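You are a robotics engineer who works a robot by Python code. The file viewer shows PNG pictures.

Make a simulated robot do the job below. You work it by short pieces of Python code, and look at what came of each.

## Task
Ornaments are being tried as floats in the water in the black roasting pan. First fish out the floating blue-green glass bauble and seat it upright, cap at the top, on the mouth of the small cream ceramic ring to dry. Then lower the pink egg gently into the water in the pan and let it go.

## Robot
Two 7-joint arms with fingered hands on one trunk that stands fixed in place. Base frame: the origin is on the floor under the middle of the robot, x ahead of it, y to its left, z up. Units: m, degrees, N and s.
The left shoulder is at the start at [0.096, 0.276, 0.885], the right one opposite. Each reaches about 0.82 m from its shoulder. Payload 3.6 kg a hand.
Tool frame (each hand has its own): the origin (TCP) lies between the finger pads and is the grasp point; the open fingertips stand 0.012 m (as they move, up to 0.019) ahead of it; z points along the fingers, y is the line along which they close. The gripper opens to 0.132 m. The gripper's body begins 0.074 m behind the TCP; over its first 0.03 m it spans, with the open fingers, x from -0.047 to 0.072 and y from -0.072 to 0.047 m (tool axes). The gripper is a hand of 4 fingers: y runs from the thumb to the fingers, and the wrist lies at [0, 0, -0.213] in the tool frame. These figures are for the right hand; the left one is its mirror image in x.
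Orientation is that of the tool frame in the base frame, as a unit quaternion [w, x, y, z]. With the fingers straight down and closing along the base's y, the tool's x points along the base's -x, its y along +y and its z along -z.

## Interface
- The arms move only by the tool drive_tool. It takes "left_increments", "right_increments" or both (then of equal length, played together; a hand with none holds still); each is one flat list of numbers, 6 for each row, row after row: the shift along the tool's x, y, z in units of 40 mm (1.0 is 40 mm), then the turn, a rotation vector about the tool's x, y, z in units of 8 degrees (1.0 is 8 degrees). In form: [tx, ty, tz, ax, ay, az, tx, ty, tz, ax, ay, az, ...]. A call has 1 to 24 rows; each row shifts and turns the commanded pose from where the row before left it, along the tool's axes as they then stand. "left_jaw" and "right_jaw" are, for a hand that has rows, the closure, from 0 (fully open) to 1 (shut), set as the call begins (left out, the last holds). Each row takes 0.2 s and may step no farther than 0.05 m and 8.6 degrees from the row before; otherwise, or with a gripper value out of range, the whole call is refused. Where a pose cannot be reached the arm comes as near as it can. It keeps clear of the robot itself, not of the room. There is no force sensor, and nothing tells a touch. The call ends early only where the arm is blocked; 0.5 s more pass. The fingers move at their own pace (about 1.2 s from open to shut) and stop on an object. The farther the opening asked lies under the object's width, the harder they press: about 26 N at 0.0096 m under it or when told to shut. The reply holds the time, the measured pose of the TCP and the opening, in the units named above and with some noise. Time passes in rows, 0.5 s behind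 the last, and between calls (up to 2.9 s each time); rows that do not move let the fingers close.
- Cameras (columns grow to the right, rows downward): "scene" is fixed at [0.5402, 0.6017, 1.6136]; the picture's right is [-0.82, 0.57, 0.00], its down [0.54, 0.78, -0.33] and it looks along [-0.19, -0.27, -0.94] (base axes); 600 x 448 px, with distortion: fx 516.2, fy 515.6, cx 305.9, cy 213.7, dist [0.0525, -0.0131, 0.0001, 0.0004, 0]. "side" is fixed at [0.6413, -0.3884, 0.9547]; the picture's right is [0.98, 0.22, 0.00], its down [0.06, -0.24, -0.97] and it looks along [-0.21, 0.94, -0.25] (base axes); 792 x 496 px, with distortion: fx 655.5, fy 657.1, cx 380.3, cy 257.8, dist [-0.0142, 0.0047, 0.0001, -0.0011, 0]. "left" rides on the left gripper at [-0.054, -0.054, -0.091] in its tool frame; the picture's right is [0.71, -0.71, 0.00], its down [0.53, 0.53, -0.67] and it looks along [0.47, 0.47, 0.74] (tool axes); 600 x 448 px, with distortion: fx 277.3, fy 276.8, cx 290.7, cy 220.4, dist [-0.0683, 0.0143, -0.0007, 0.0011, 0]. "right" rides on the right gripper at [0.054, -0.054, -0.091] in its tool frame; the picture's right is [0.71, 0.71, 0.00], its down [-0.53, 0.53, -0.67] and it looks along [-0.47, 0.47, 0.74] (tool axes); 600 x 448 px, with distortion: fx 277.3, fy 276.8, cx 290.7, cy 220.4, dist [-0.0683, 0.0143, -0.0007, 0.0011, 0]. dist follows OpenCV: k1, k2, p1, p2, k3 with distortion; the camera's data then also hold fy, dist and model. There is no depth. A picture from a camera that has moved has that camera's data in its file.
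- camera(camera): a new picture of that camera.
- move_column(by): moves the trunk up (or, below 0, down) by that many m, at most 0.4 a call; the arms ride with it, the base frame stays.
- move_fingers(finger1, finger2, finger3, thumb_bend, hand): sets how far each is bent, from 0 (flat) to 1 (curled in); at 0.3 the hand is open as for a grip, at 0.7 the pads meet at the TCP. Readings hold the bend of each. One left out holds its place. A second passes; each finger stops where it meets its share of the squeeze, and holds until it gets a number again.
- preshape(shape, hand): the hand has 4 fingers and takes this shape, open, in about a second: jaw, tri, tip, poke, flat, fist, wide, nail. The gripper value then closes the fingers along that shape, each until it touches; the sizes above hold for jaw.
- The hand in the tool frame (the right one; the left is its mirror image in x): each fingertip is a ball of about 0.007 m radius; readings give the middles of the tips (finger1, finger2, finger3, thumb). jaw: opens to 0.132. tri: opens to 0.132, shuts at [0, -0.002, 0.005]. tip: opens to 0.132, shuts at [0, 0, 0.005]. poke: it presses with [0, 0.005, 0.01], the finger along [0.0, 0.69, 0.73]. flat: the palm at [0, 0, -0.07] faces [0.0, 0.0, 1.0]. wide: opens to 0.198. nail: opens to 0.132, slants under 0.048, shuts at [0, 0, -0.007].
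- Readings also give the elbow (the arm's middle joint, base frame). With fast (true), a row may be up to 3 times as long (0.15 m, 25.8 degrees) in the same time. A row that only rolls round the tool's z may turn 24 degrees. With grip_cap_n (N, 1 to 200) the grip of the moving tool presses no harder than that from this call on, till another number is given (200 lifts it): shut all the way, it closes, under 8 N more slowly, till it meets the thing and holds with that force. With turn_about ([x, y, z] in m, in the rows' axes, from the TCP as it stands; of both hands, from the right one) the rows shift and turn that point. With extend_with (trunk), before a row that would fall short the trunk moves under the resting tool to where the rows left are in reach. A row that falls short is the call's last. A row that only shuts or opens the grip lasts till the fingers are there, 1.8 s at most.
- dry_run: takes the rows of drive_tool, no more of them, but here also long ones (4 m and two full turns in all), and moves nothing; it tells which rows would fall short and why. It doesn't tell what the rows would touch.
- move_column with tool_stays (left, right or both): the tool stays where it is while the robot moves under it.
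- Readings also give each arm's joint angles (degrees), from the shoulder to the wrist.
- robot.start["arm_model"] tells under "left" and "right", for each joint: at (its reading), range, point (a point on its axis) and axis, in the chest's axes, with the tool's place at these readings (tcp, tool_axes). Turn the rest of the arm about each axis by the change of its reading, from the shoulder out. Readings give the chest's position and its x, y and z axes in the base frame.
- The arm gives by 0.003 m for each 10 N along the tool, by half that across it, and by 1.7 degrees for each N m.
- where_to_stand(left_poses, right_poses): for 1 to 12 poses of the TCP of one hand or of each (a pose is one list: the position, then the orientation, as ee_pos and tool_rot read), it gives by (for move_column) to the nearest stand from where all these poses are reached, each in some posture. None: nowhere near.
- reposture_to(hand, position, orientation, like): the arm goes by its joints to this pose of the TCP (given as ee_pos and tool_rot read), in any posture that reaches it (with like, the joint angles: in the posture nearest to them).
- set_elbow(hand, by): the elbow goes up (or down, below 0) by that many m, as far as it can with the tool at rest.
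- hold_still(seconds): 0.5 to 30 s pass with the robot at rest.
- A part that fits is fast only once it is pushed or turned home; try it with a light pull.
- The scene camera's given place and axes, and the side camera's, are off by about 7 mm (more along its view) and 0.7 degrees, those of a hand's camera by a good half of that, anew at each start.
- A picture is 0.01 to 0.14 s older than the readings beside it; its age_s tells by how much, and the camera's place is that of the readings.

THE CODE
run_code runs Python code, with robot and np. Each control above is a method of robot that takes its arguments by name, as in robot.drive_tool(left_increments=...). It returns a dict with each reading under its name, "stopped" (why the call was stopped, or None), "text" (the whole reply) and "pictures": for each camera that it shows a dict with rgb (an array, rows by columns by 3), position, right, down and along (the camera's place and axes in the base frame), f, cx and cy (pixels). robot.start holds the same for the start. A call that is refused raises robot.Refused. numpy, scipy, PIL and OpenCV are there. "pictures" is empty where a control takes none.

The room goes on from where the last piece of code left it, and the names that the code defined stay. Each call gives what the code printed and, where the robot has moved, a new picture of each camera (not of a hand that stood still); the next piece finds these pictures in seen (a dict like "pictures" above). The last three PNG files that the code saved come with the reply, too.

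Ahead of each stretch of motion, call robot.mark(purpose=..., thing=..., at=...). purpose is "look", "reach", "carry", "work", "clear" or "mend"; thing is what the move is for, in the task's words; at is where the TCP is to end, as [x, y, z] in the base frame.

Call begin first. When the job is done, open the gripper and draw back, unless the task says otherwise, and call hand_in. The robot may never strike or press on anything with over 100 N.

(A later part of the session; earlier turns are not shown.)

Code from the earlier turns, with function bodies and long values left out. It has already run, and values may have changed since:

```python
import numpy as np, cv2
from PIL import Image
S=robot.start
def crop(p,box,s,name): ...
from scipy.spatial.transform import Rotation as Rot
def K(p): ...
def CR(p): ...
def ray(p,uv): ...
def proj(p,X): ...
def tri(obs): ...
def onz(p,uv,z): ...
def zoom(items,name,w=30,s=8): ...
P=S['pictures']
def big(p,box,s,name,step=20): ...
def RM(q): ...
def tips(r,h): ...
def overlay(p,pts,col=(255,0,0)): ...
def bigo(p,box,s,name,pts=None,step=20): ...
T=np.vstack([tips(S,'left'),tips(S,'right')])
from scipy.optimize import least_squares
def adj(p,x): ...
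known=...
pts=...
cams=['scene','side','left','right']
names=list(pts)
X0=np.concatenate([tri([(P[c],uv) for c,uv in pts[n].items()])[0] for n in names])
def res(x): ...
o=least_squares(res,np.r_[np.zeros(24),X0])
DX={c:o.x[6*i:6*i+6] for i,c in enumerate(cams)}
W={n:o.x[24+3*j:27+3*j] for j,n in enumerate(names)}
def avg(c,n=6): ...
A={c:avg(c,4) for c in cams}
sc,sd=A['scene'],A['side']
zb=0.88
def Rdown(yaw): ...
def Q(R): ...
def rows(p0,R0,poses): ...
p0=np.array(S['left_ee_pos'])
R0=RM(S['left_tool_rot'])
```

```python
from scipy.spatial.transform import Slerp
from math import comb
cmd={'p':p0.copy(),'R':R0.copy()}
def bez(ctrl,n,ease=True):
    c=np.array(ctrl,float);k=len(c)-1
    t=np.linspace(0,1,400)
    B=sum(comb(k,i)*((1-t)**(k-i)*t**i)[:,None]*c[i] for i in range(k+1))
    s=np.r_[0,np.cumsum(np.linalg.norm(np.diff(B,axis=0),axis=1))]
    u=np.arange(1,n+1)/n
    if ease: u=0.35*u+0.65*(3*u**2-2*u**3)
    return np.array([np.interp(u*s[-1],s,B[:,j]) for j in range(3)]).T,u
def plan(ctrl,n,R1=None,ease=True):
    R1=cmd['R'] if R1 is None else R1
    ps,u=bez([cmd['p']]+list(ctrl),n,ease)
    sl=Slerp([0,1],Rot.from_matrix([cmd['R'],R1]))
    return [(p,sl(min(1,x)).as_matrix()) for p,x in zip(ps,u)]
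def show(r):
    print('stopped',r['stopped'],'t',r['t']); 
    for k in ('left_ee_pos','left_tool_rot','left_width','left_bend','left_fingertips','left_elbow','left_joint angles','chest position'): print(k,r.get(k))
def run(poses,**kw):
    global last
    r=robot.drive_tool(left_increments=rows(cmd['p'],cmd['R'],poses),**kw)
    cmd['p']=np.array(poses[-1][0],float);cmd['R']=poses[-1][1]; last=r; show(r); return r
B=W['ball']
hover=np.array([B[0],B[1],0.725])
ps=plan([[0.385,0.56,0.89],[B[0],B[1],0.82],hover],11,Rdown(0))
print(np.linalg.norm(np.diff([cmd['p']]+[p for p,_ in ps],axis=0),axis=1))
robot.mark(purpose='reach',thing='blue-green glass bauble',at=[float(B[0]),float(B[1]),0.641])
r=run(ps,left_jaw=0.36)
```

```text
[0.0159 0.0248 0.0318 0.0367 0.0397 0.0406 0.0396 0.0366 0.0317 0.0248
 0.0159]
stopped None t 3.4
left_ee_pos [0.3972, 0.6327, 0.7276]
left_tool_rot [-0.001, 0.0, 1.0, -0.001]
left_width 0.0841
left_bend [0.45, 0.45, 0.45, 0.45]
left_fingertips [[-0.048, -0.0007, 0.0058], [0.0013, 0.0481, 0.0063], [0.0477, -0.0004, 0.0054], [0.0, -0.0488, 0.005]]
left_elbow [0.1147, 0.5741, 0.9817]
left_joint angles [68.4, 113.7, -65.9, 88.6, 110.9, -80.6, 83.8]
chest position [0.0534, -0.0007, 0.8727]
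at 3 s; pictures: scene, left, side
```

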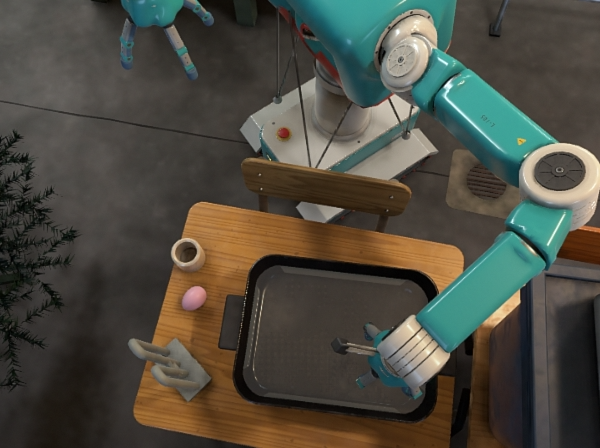

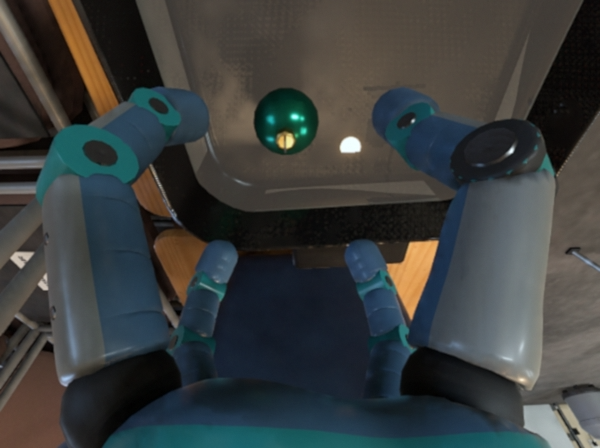

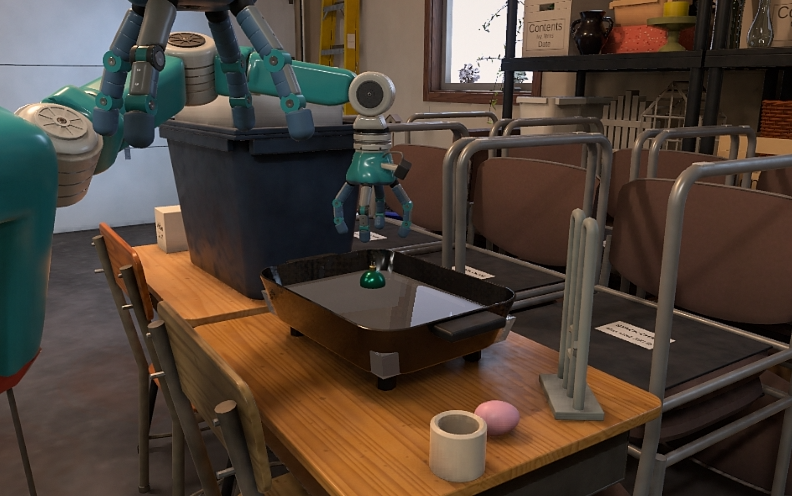

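```python
def pic(c):
    r=robot.camera(camera=c); return adj(r['pictures'][c],DX[c]),r
Lp,r=pic('left'); print(r['text'])
sdp=adj(seen['side'],DX['side']); scp=adj(seen['scene'],DX['scene'])
def greenmask(p,box):
    a=p['rgb'].astype(float); g=(a[...,1]-a[...,0])/(a.sum(2)+15)
    m=np.zeros(g.shape,np.uint8); m[box[1]:box[3],box[0]:box[2]]=(g[box[1]:box[3],box[0]:box[2]]>0.12)
    return m
def fitcone(p,uvs):
    D=np.array([ray(p,uv)[1] for uv in uvs]); keep=np.ones(len(D),bool)
    for it in range(6):
        n=np.linalg.lstsq(D[keep],np.ones(keep.sum()),rcond=None)[0]; c=1/np.linalg.norm(n); n=n*c
        e=np.arccos(D@n)-np.arccos(c); keep=np.abs(e)<max(2*e[keep].std(),1e-3)
    return n,np.arccos(c),e[keep].std(),keep.mean()
m=greenmask(Lp,(240,75,330,165))
cs=max(cv2.findContours(m,cv2.RETR_EXTERNAL,cv2.CHAIN_APPROX_NONE)[0],key=len)[:,0]
n,a,e,k=fitcone(Lp,cs.astype(float)); print(n,np.degrees(a),e,k)
o=Lp['position']; uv=proj(Lp,o+n)[0]
X,err=tri([(Lp,uv),(sd,(372.2,282.3)),(sc,(382.2,366.4))]); print(X,err,'dia',2*np.linalg.norm(X-o)*np.sin(a+0.5/300))
print('on z',o+n*(0.6353-o[2])/n[2])
Tl=tips(last,'left')
bigo(Lp,(160,60,440,290),4,'a.png',np.vstack([Tl,[B]]))
bigo(sdp,(140,20,440,300),4,'b.png',np.vstack([Tl,[B]]))
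AM=S['arm_model']['left']
def fk(q,r=None):
    r=last if r is None else r
    C=np.array(r['chest axes']).T; c0=np.array(r['chest position'])
    Rm=np.eye(3);t=np.zeros(3);out=[]
    for i in range(7):
        pt=Rm@np.array(AM['point'][i])+t; ax=Rm@np.array(AM['axis'][i]); out.append(c0+C@pt)
        Ri=Rot.from_rotvec(ax/np.linalg.norm(ax)*np.radians(q[i]-AM['at'][i])).as_matrix()
        Rm=Ri@Rm; t=Ri@(t-pt)+pt
    out.append(c0+C@(Rm@np.array(AM['tcp'])+t)); return np.array(out),C@Rm@np.array(AM['tool_axes']).T
J,Rt=fk(last['left_joint angles']); print(J,Rt)
bigo(scp,(380,20,600,448),2,'c.png',np.vstack([J,[[0.169,0.625,0.88]]]))
```

```text
taken
[-0.2592  0.2775 -0.9251] 6.040779760700332 0.0009703665986129873 0.6958333333333333
[0.3967 0.6326 0.6349] [0.0008, 0.0001, 0.0008] dia 0.042233247352958664
on z [0.3973 0.6331 0.6353]
[[0.0718 0.2138 0.8693]
 [0.093  0.2782 0.8764]
 [0.0911 0.3658 0.9091]
 [0.1154 0.5729 0.9803]
 [0.2044 0.6101 0.9753]
 [0.3964 0.6314 0.943 ]
 [0.3963 0.6315 0.8879]
 [0.396  0.6317 0.7301]] [[-1.     -0.0017 -0.0022]
 [-0.0018  1.      0.0014]
 [ 0.0022  0.0014 -1.    ]]
at 3 s; pictures: a.png, b.png, c.png
```

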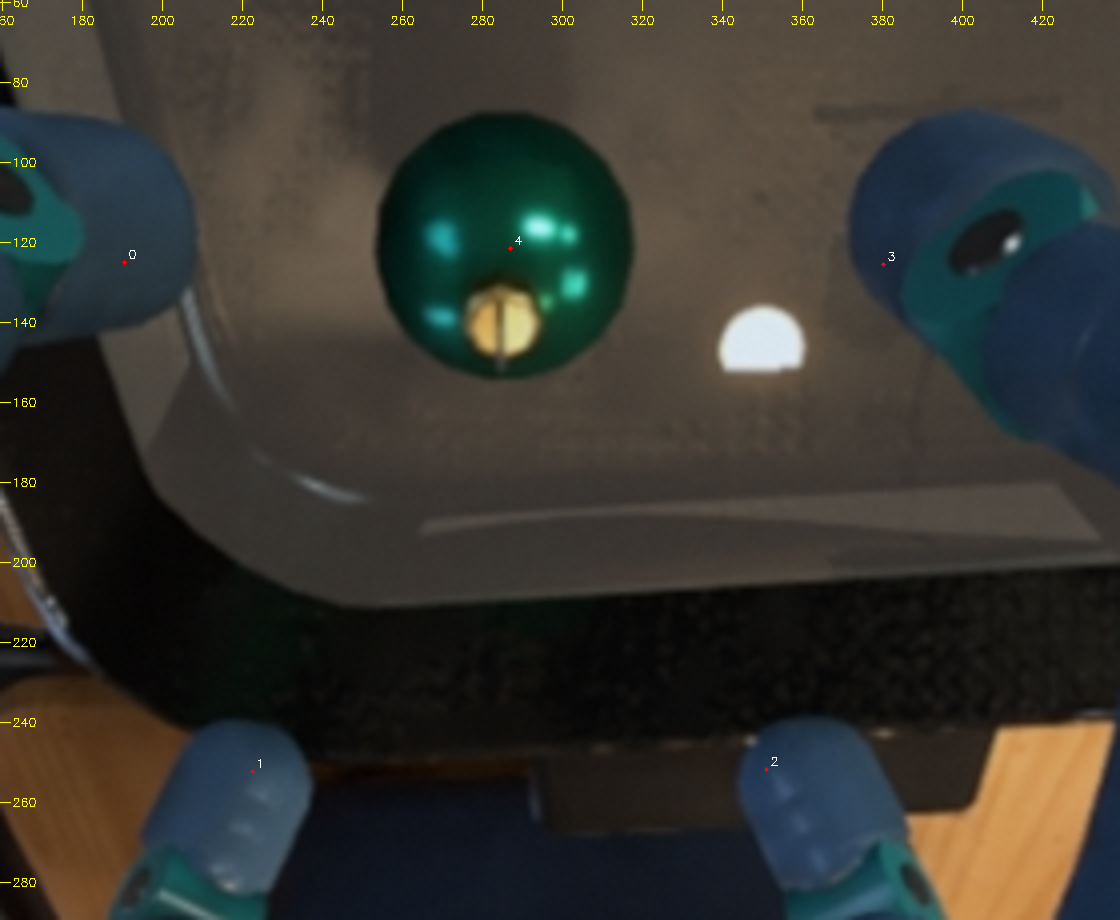

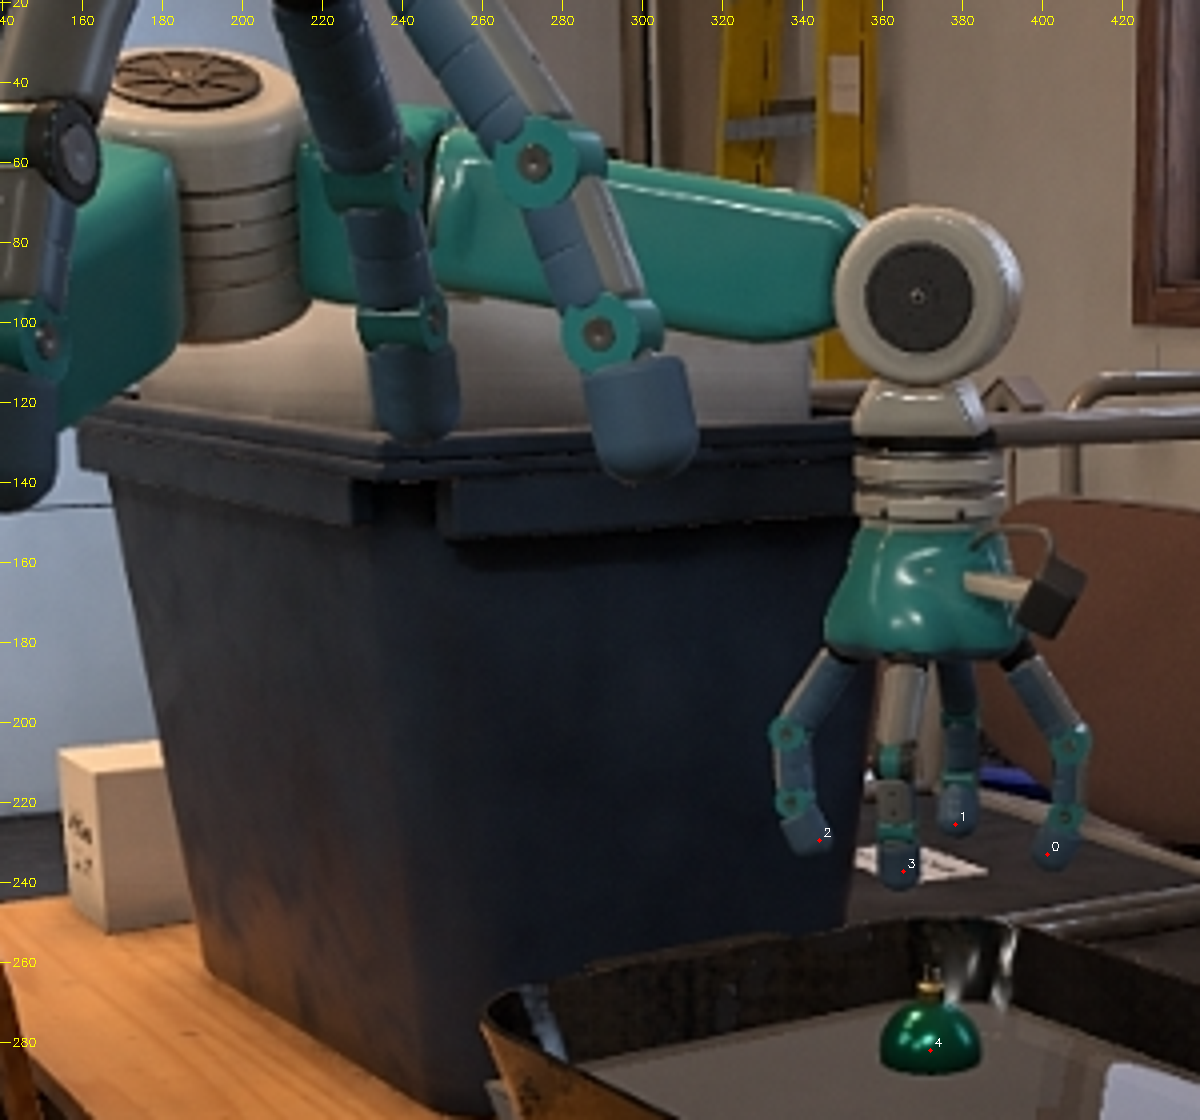

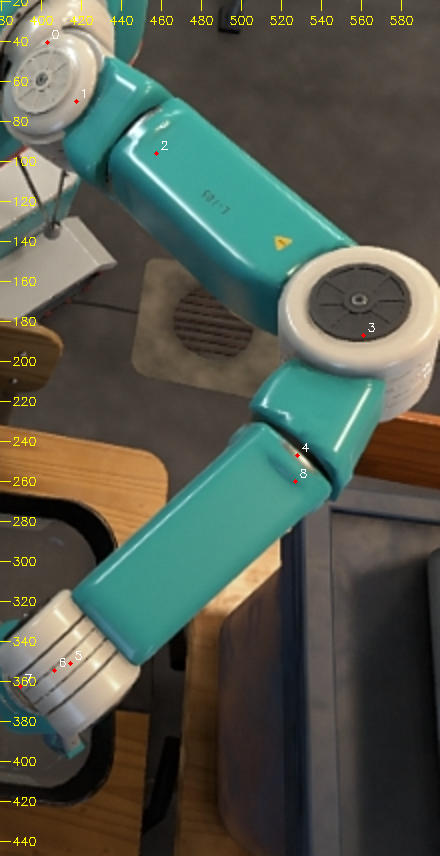

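```python
robot.mark(purpose='reach',thing='blue-green glass bauble',at=[0.397,0.633,0.640])
r=robot.set_elbow(hand='left',by=0.06); last=r; show(r)
J,_=fk(r['left_joint angles']); print(J)
print(robot.dry_run(left_increments=rows(cmd['p'],cmd['R'],plan([[0.397,0.633,0.640]],5)))['text'])
```

```text
stopped None t 5.8
left_ee_pos [0.3964, 0.633, 0.7295]
left_tool_rot [-0.001, -0.001, 1.0, -0.001]
left_width 0.0841
left_bend [0.45, 0.45, 0.45, 0.45]
left_fingertips [[-0.048, -0.0007, 0.0058], [0.0013, 0.0481, 0.0063], [0.0477, -0.0004, 0.0054], [0.0, -0.0488, 0.005]]
left_elbow [0.1399, 0.5356, 1.038]
left_joint angles [2.9, 127.0, -19.1, 85.0, 132.7, -66.9, 74.2]
chest position [0.0533, -0.0007, 0.8722]
[[0.0717 0.2138 0.8688]
 [0.0726 0.2819 0.8685]
 [0.085  0.3567 0.9234]
 [0.1395 0.5365 1.0386]
 [0.2226 0.5823 1.0205]
 [0.3958 0.6317 0.9435]
 [0.3957 0.6317 0.8884]
 [0.3955 0.6316 0.7305]]
every row is in reach
left fingertips at the last pose, as now bent (base frame): [[0.445, 0.633, 0.637], [0.397, 0.681, 0.637], [0.349, 0.633, 0.636], [0.397, 0.584, 0.637]]
at 6 s; pictures: scene, side
```

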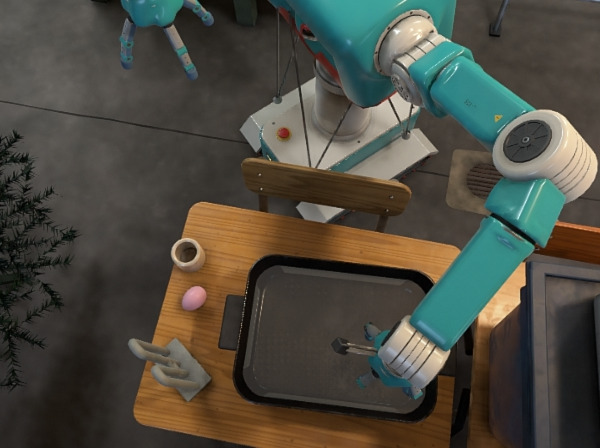

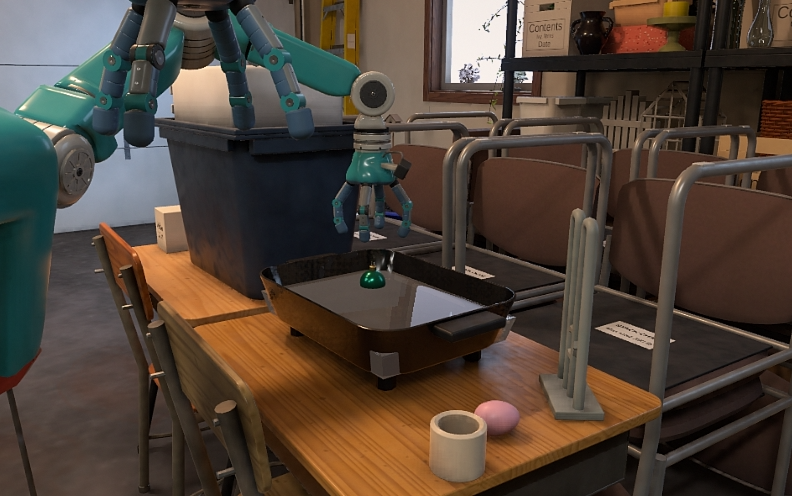

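```python
cmd['p']=np.array(last['left_ee_pos'])
r=run(plan([[0.397,0.633,0.640]],6))
J,_=fk(r['left_joint angles']); print(J)
Lp,_=pic('left'); sdp,_=pic('side')
Tl=tips(last,'left')
bigo(sdp,(320,220,430,310),9,'b.png',np.vstack([Tl,[B]]),step=10)
bigo(Lp,(160,80,440,330),4,'a.png',np.vstack([Tl,[B]]))
```

```text
stopped None t 8.1
left_ee_pos [0.3982, 0.6311, 0.6391]
left_tool_rot [-0.001, 0.0, 1.0, -0.001]
left_width 0.0841
left_bend [0.45, 0.45, 0.45, 0.45]
left_fingertips [[-0.048, -0.0007, 0.0058], [0.0013, 0.0481, 0.0063], [0.0477, -0.0004, 0.0054], [0.0, -0.0488, 0.005]]
left_elbow [0.1551, 0.5547, 0.9971]
left_joint angles [-26.4, 120.9, 3.8, 84.6, 126.8, -57.0, 77.6]
chest position [0.0535, -0.0008, 0.8723]
[[0.0719 0.2137 0.8689]
 [0.0637 0.2812 0.873 ]
 [0.0846 0.3622 0.915 ]
 [0.1568 0.5541 0.9958]
 [0.2365 0.5955 0.9601]
 [0.3968 0.6307 0.8533]
 [0.3967 0.6307 0.7982]
 [0.3966 0.6307 0.6404]]
at 8 s; pictures: scene, left, side, b.png, a.png
```

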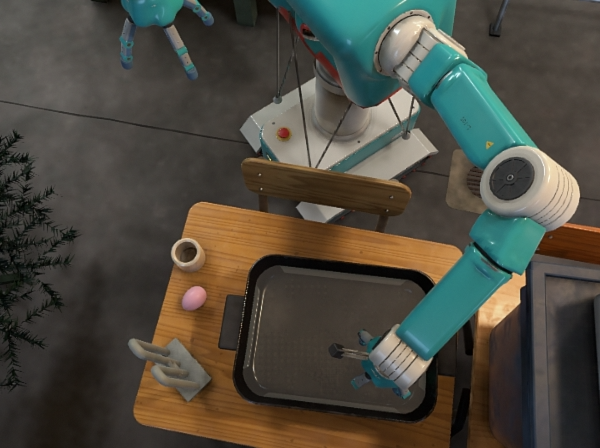

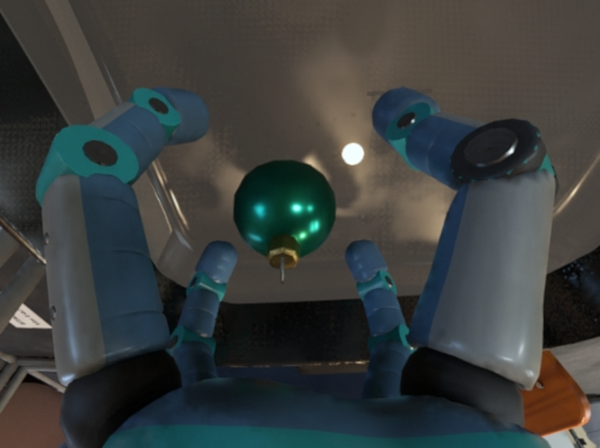

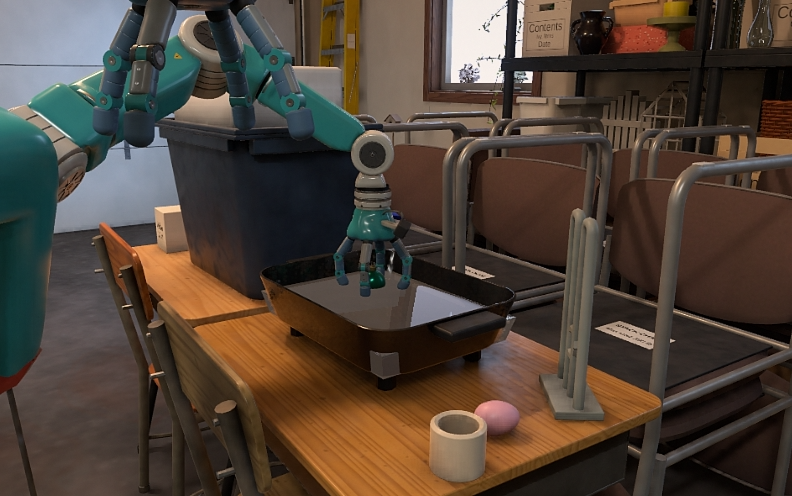

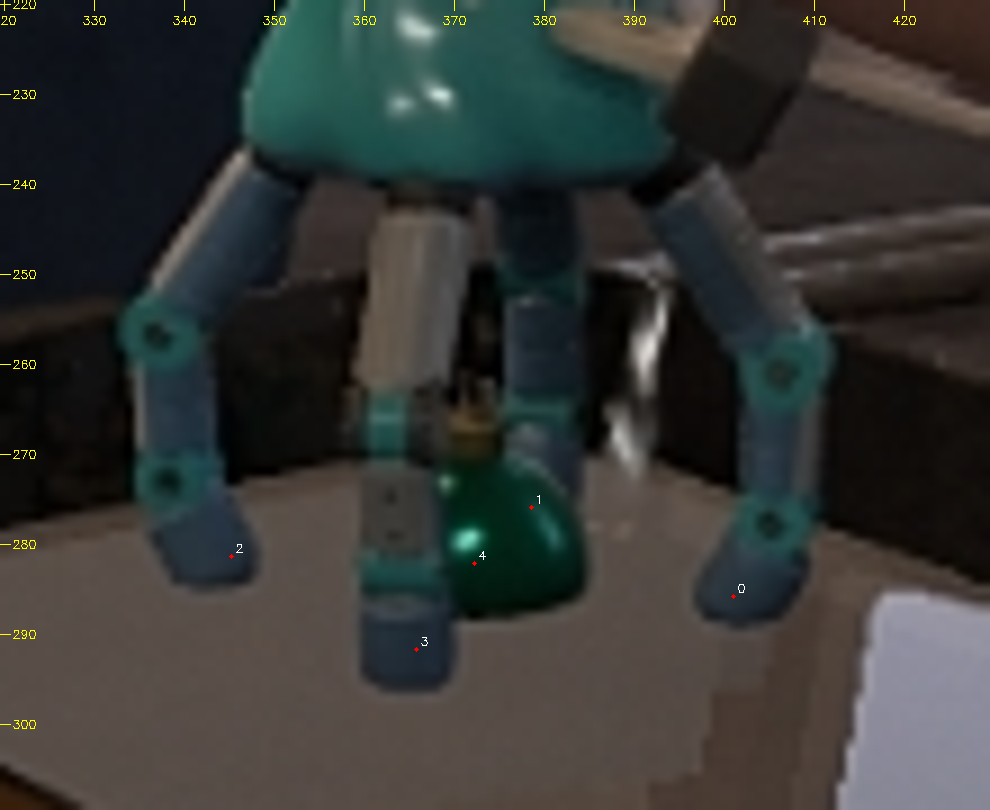

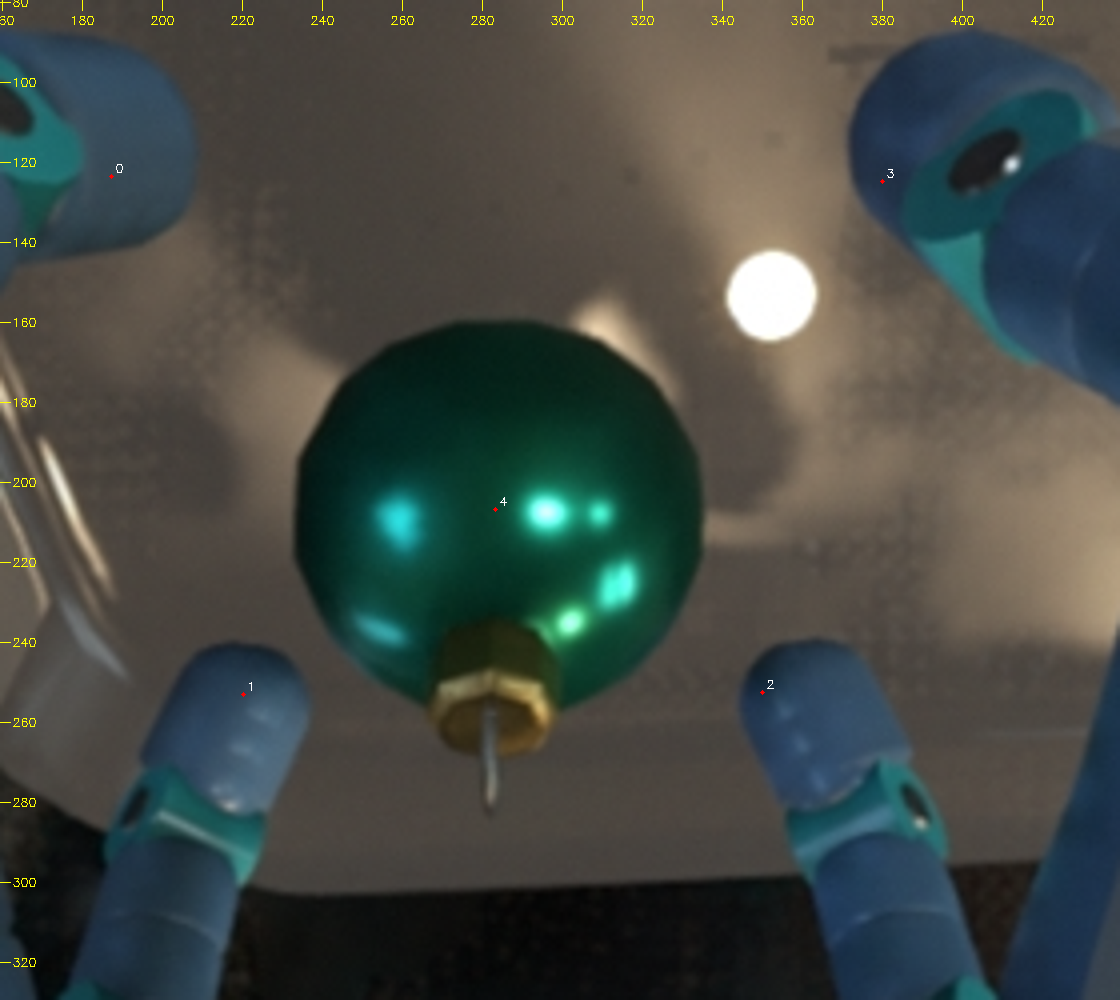

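```python
r=run([(cmd['p'],cmd['R'])],left_jaw=1.0,grip_cap_n=5)
print(r['text'])
Lp,_=pic('left'); sdp,_=pic('side')
Tl=tips(last,'left')
bigo(sdp,(320,220,430,310),9,'b.png',np.vstack([Tl,[B]]),step=10)
bigo(Lp,(160,80,440,330),4,'a.png',np.vstack([Tl,[B]]))
```

```text
stopped None t 10.2
left_ee_pos [0.3981, 0.6312, 0.639]
left_tool_rot [-0.001, 0.0, 1.0, -0.001]
left_width 0.0378
left_bend [0.58, 0.58, 0.58, 0.59]
left_fingertips [[-0.0258, 0.0, 0.0048], [0.0003, 0.0273, 0.0062], [0.0278, 0.0002, 0.0063], [-0.0006, -0.0262, 0.0055]]
left_elbow [0.1551, 0.5547, 0.9971]
left_joint angles [-26.4, 120.9, 3.8, 84.6, 126.8, -57.0, 77.6]
chest position [0.0535, -0.0007, 0.8723]
t: 10.2
left_ee_pos: [0.3981, 0.6312, 0.639]
left_tool_rot: [-0.001, 0.0, 1.0, -0.001]
left_width: 0.0378
left_shape: jaw
left_bend: [0.58, 0.58, 0.58, 0.59]
left_fingertips: [[-0.0258, 0.0, 0.0048], [0.0003, 0.0273, 0.0062], [0.0278, 0.0002, 0.0063], [-0.0006, -0.0262, 0.0055]]
left_joint angles: [-26.4, 120.9, 3.8, 84.6, 126.8, -57.0, 77.6]
left_elbow: [0.1551, 0.5547, 0.9971]
right_ee_pos: [0.4167, 0.0321, 0.9315]
right_tool_rot: [-0.001, -0.001, 1.0, 0.0]
right_width: 0.132
right_shape: jaw
right_bend: [0.3, 0.3, 0.3, 0.3]
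right_fingertips: [[0.0719, -0.0003, 0.0056], [-0.0002, 0.0722, 0.0056], [-0.0718, -0.0004, 0.0051], [-0.0006, -0.073, 0.0051]]
right_joint angles: [125.3, 23.0, -52.5, 75.4, 106.8, -115.3, -2.1]
right_elbow: [0.3794, -0.223, 1.0172]
left joints allow a turn about the tool's z of: [250.0, -110.0]
trunk travel left (down, up): [-0.15, 0.526]
chest position: [0.0535, -0.0007, 0.8723]
chest axes: [[0.9684, 0.0, -0.2493], [0.0, 1.0, -0.0001], [0.2493, 0.0001, 0.9684]]
at 10 s; pictures: scene, left, side, b.png, a.png
```

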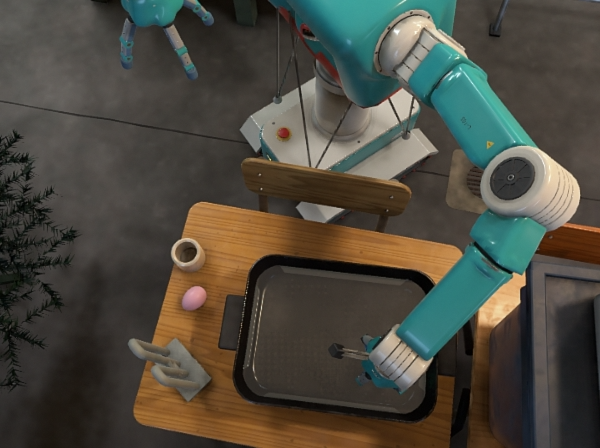

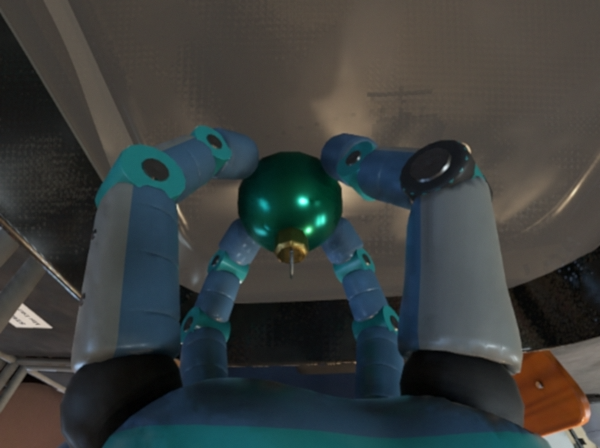

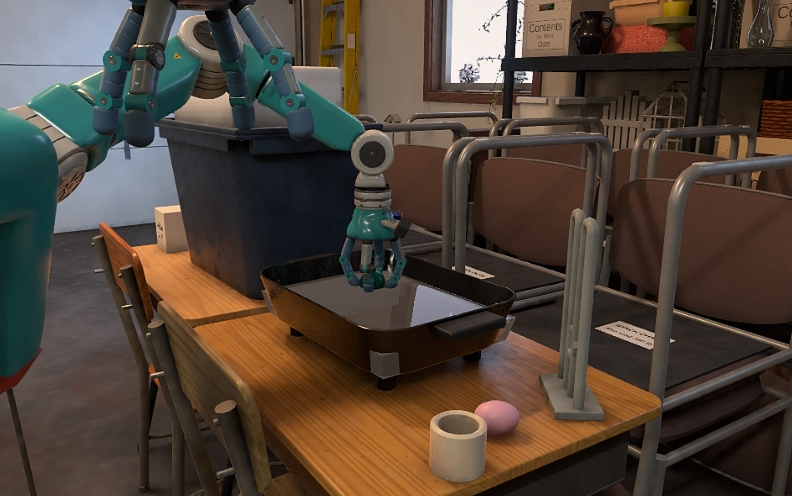

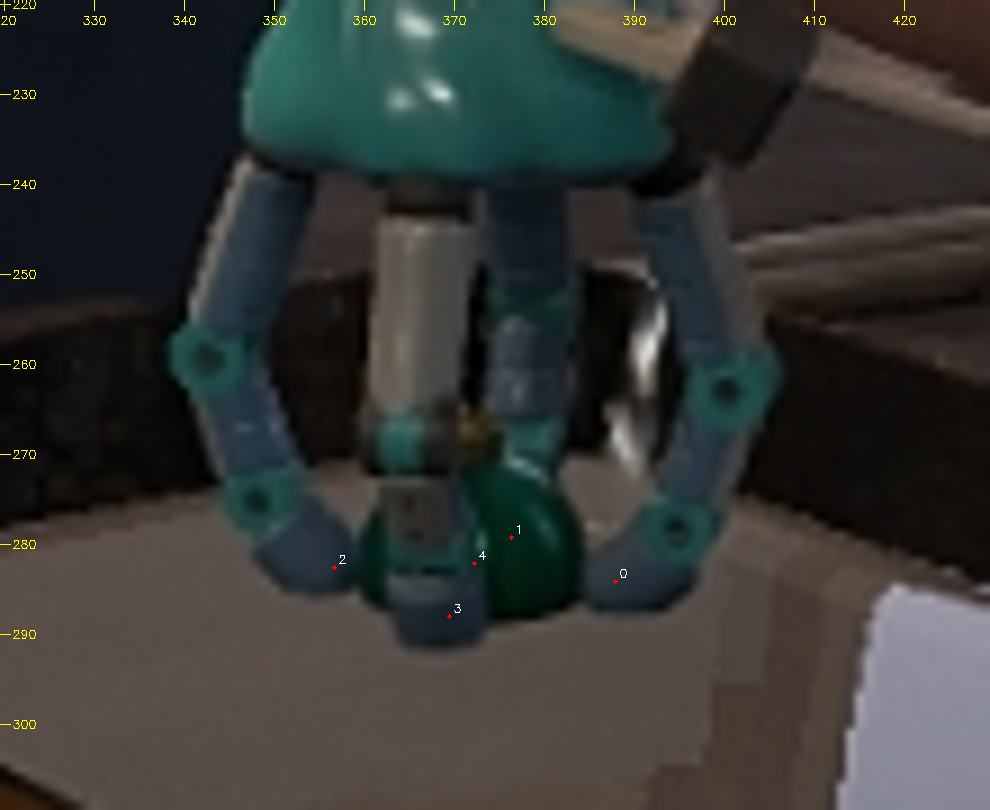

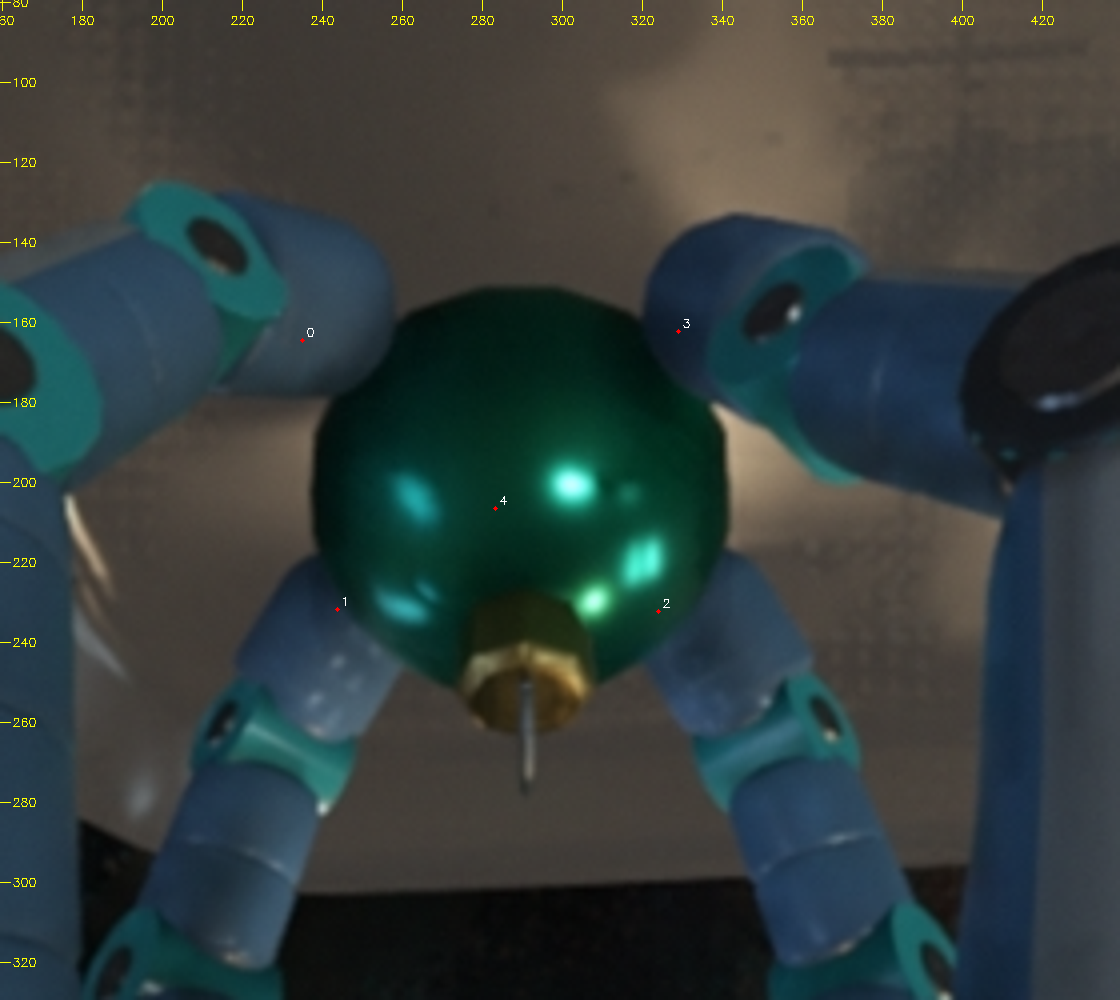

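```python
robot.mark(purpose='carry',thing='blue-green glass bauble',at=[0.5845,0.2338,0.625])
r=run(plan([[0.402,0.625,0.725]],7))
Lp,_=pic('left'); sdp,_=pic('side')
Tl=tips(last,'left')
bigo(sdp,(320,170,430,300),8,'b.png',Tl,step=10)
bigo(Lp,(160,80,440,330),4,'a.png',Tl)
```

```text
stopped None t 12.0
left_ee_pos [0.402, 0.6227, 0.7232]
left_tool_rot [-0.002, -0.001, 1.0, -0.001]
left_width 0.0368
left_bend [0.58, 0.58, 0.58, 0.59]
left_fingertips [[-0.0267, -0.0004, 0.0057], [0.0003, 0.0273, 0.0062], [0.0278, 0.0002, 0.0063], [0.0008, -0.0262, 0.0065]]
left_elbow [0.1384, 0.5442, 1.0251]
left_joint angles [2.9, 124.4, -15.6, 86.1, 128.4, -68.3, 78.0]
chest position [0.0535, -0.0007, 0.8723]
at 12 s; pictures: scene, left, side, b.png, a.png
```

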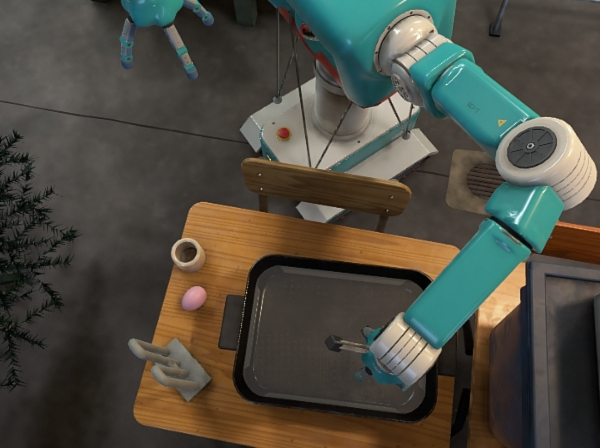

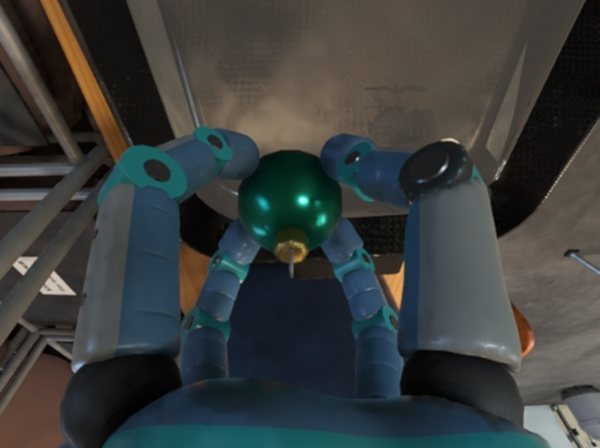

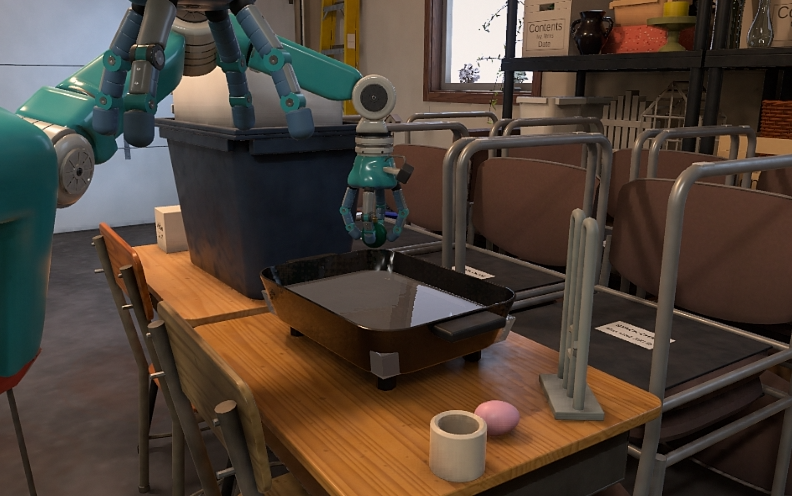

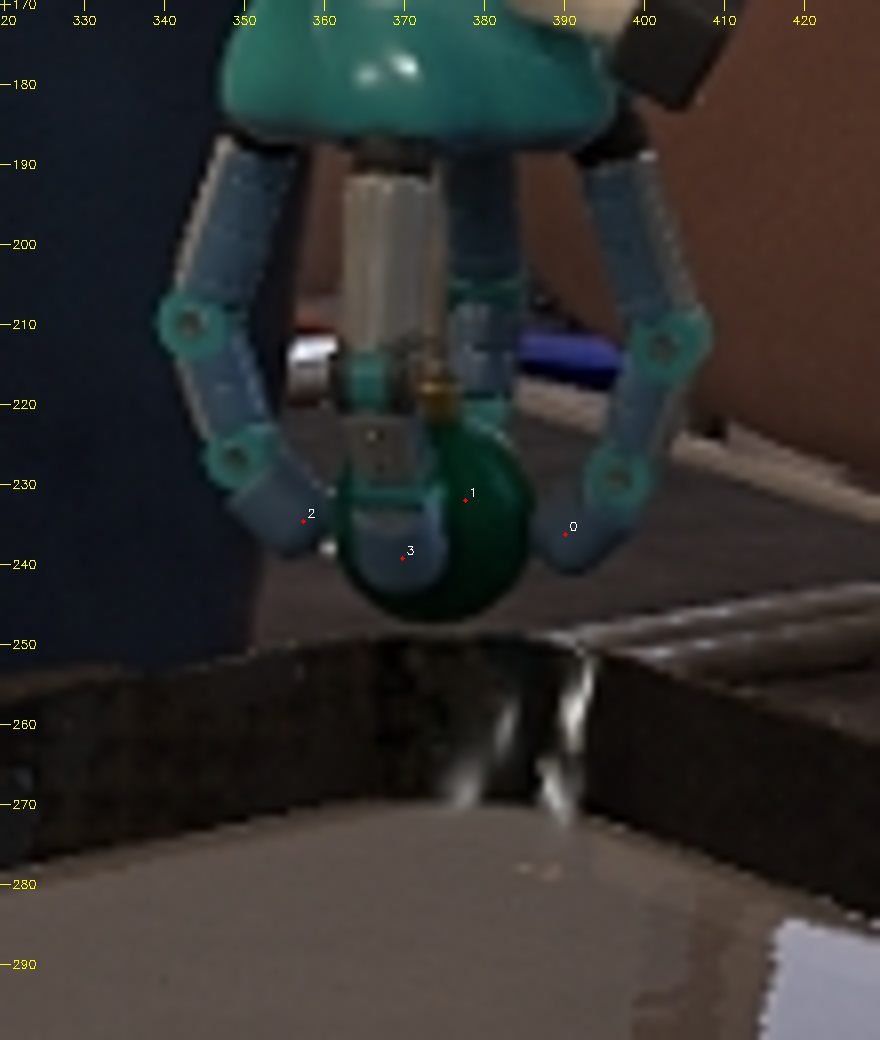

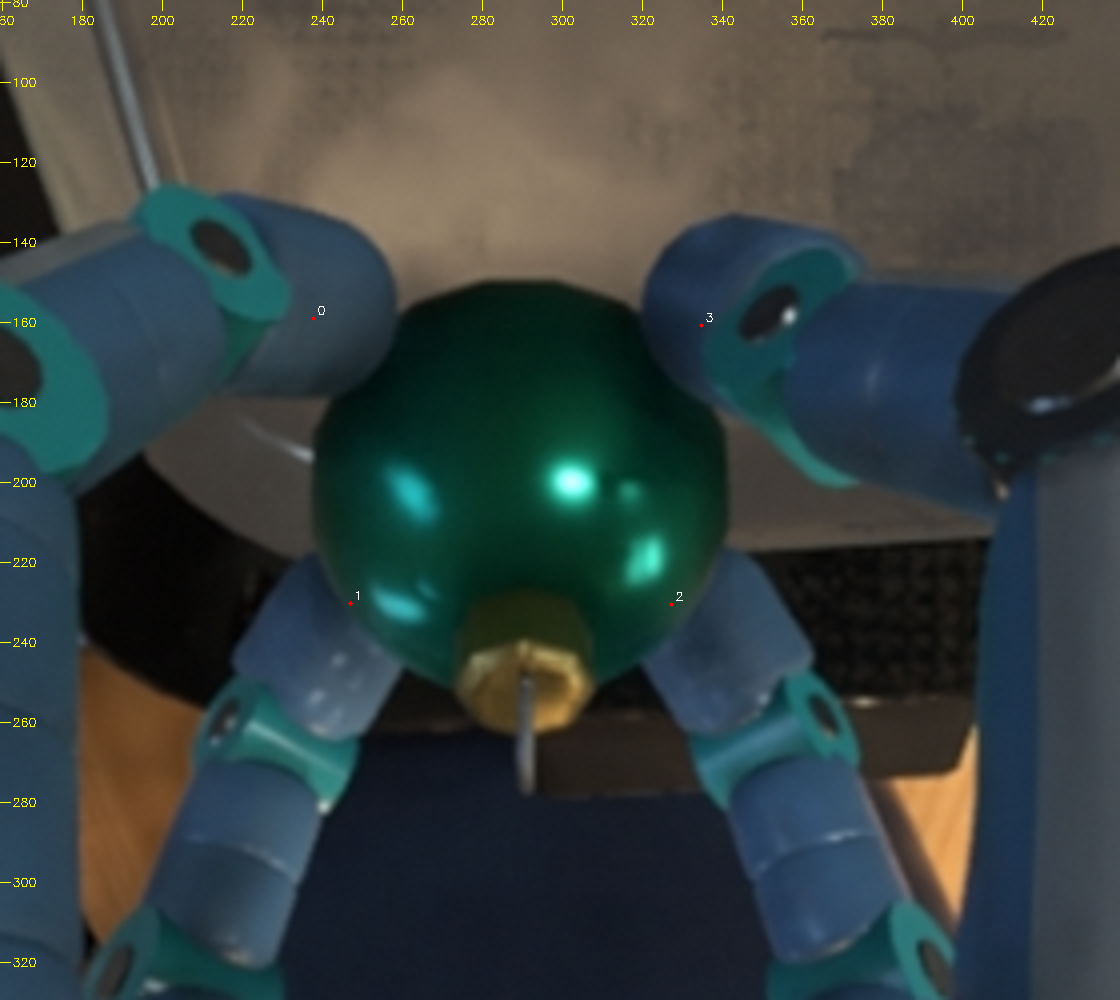

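```python
G=W['ring']
ps=plan([[0.44,0.55,0.745],[0.575,0.29,0.745],[G[0],G[1],0.703]],16,Rdown(17))
print(np.linalg.norm(np.diff([cmd['p']]+[p for p,_ in ps],axis=0),axis=1).max())
r=run(ps)
Lp,_=pic('left'); sdp,_=pic('side')
Tl=tips(last,'left')
bigo(sdp,(390,280,550,490),5,'b.png',np.vstack([Tl,[G]]),step=10)
bigo(Lp,(200,40,380,290),4,'a.png',np.vstack([Tl,[G]]))
```

```text
0.03610428187843222
stopped None t 17.5
left_ee_pos [0.5852, 0.2328, 0.7017]
left_tool_rot [0.0, -0.147, 0.989, 0.001]
left_width 0.0367
left_bend [0.58, 0.57, 0.58, 0.59]
left_fingertips [[-0.0267, -0.0004, 0.0057], [0.0003, 0.0273, 0.0062], [0.0278, 0.0002, 0.0063], [0.0008, -0.0262, 0.0065]]
left_elbow [0.3707, 0.4288, 0.9046]
left_joint angles [97.0, 55.4, -70.9, 82.5, 93.7, -91.6, 155.2]
chest position [0.054, 0.0005, 0.8704]
at 18 s; pictures: scene, left, side, b.png, a.png
```

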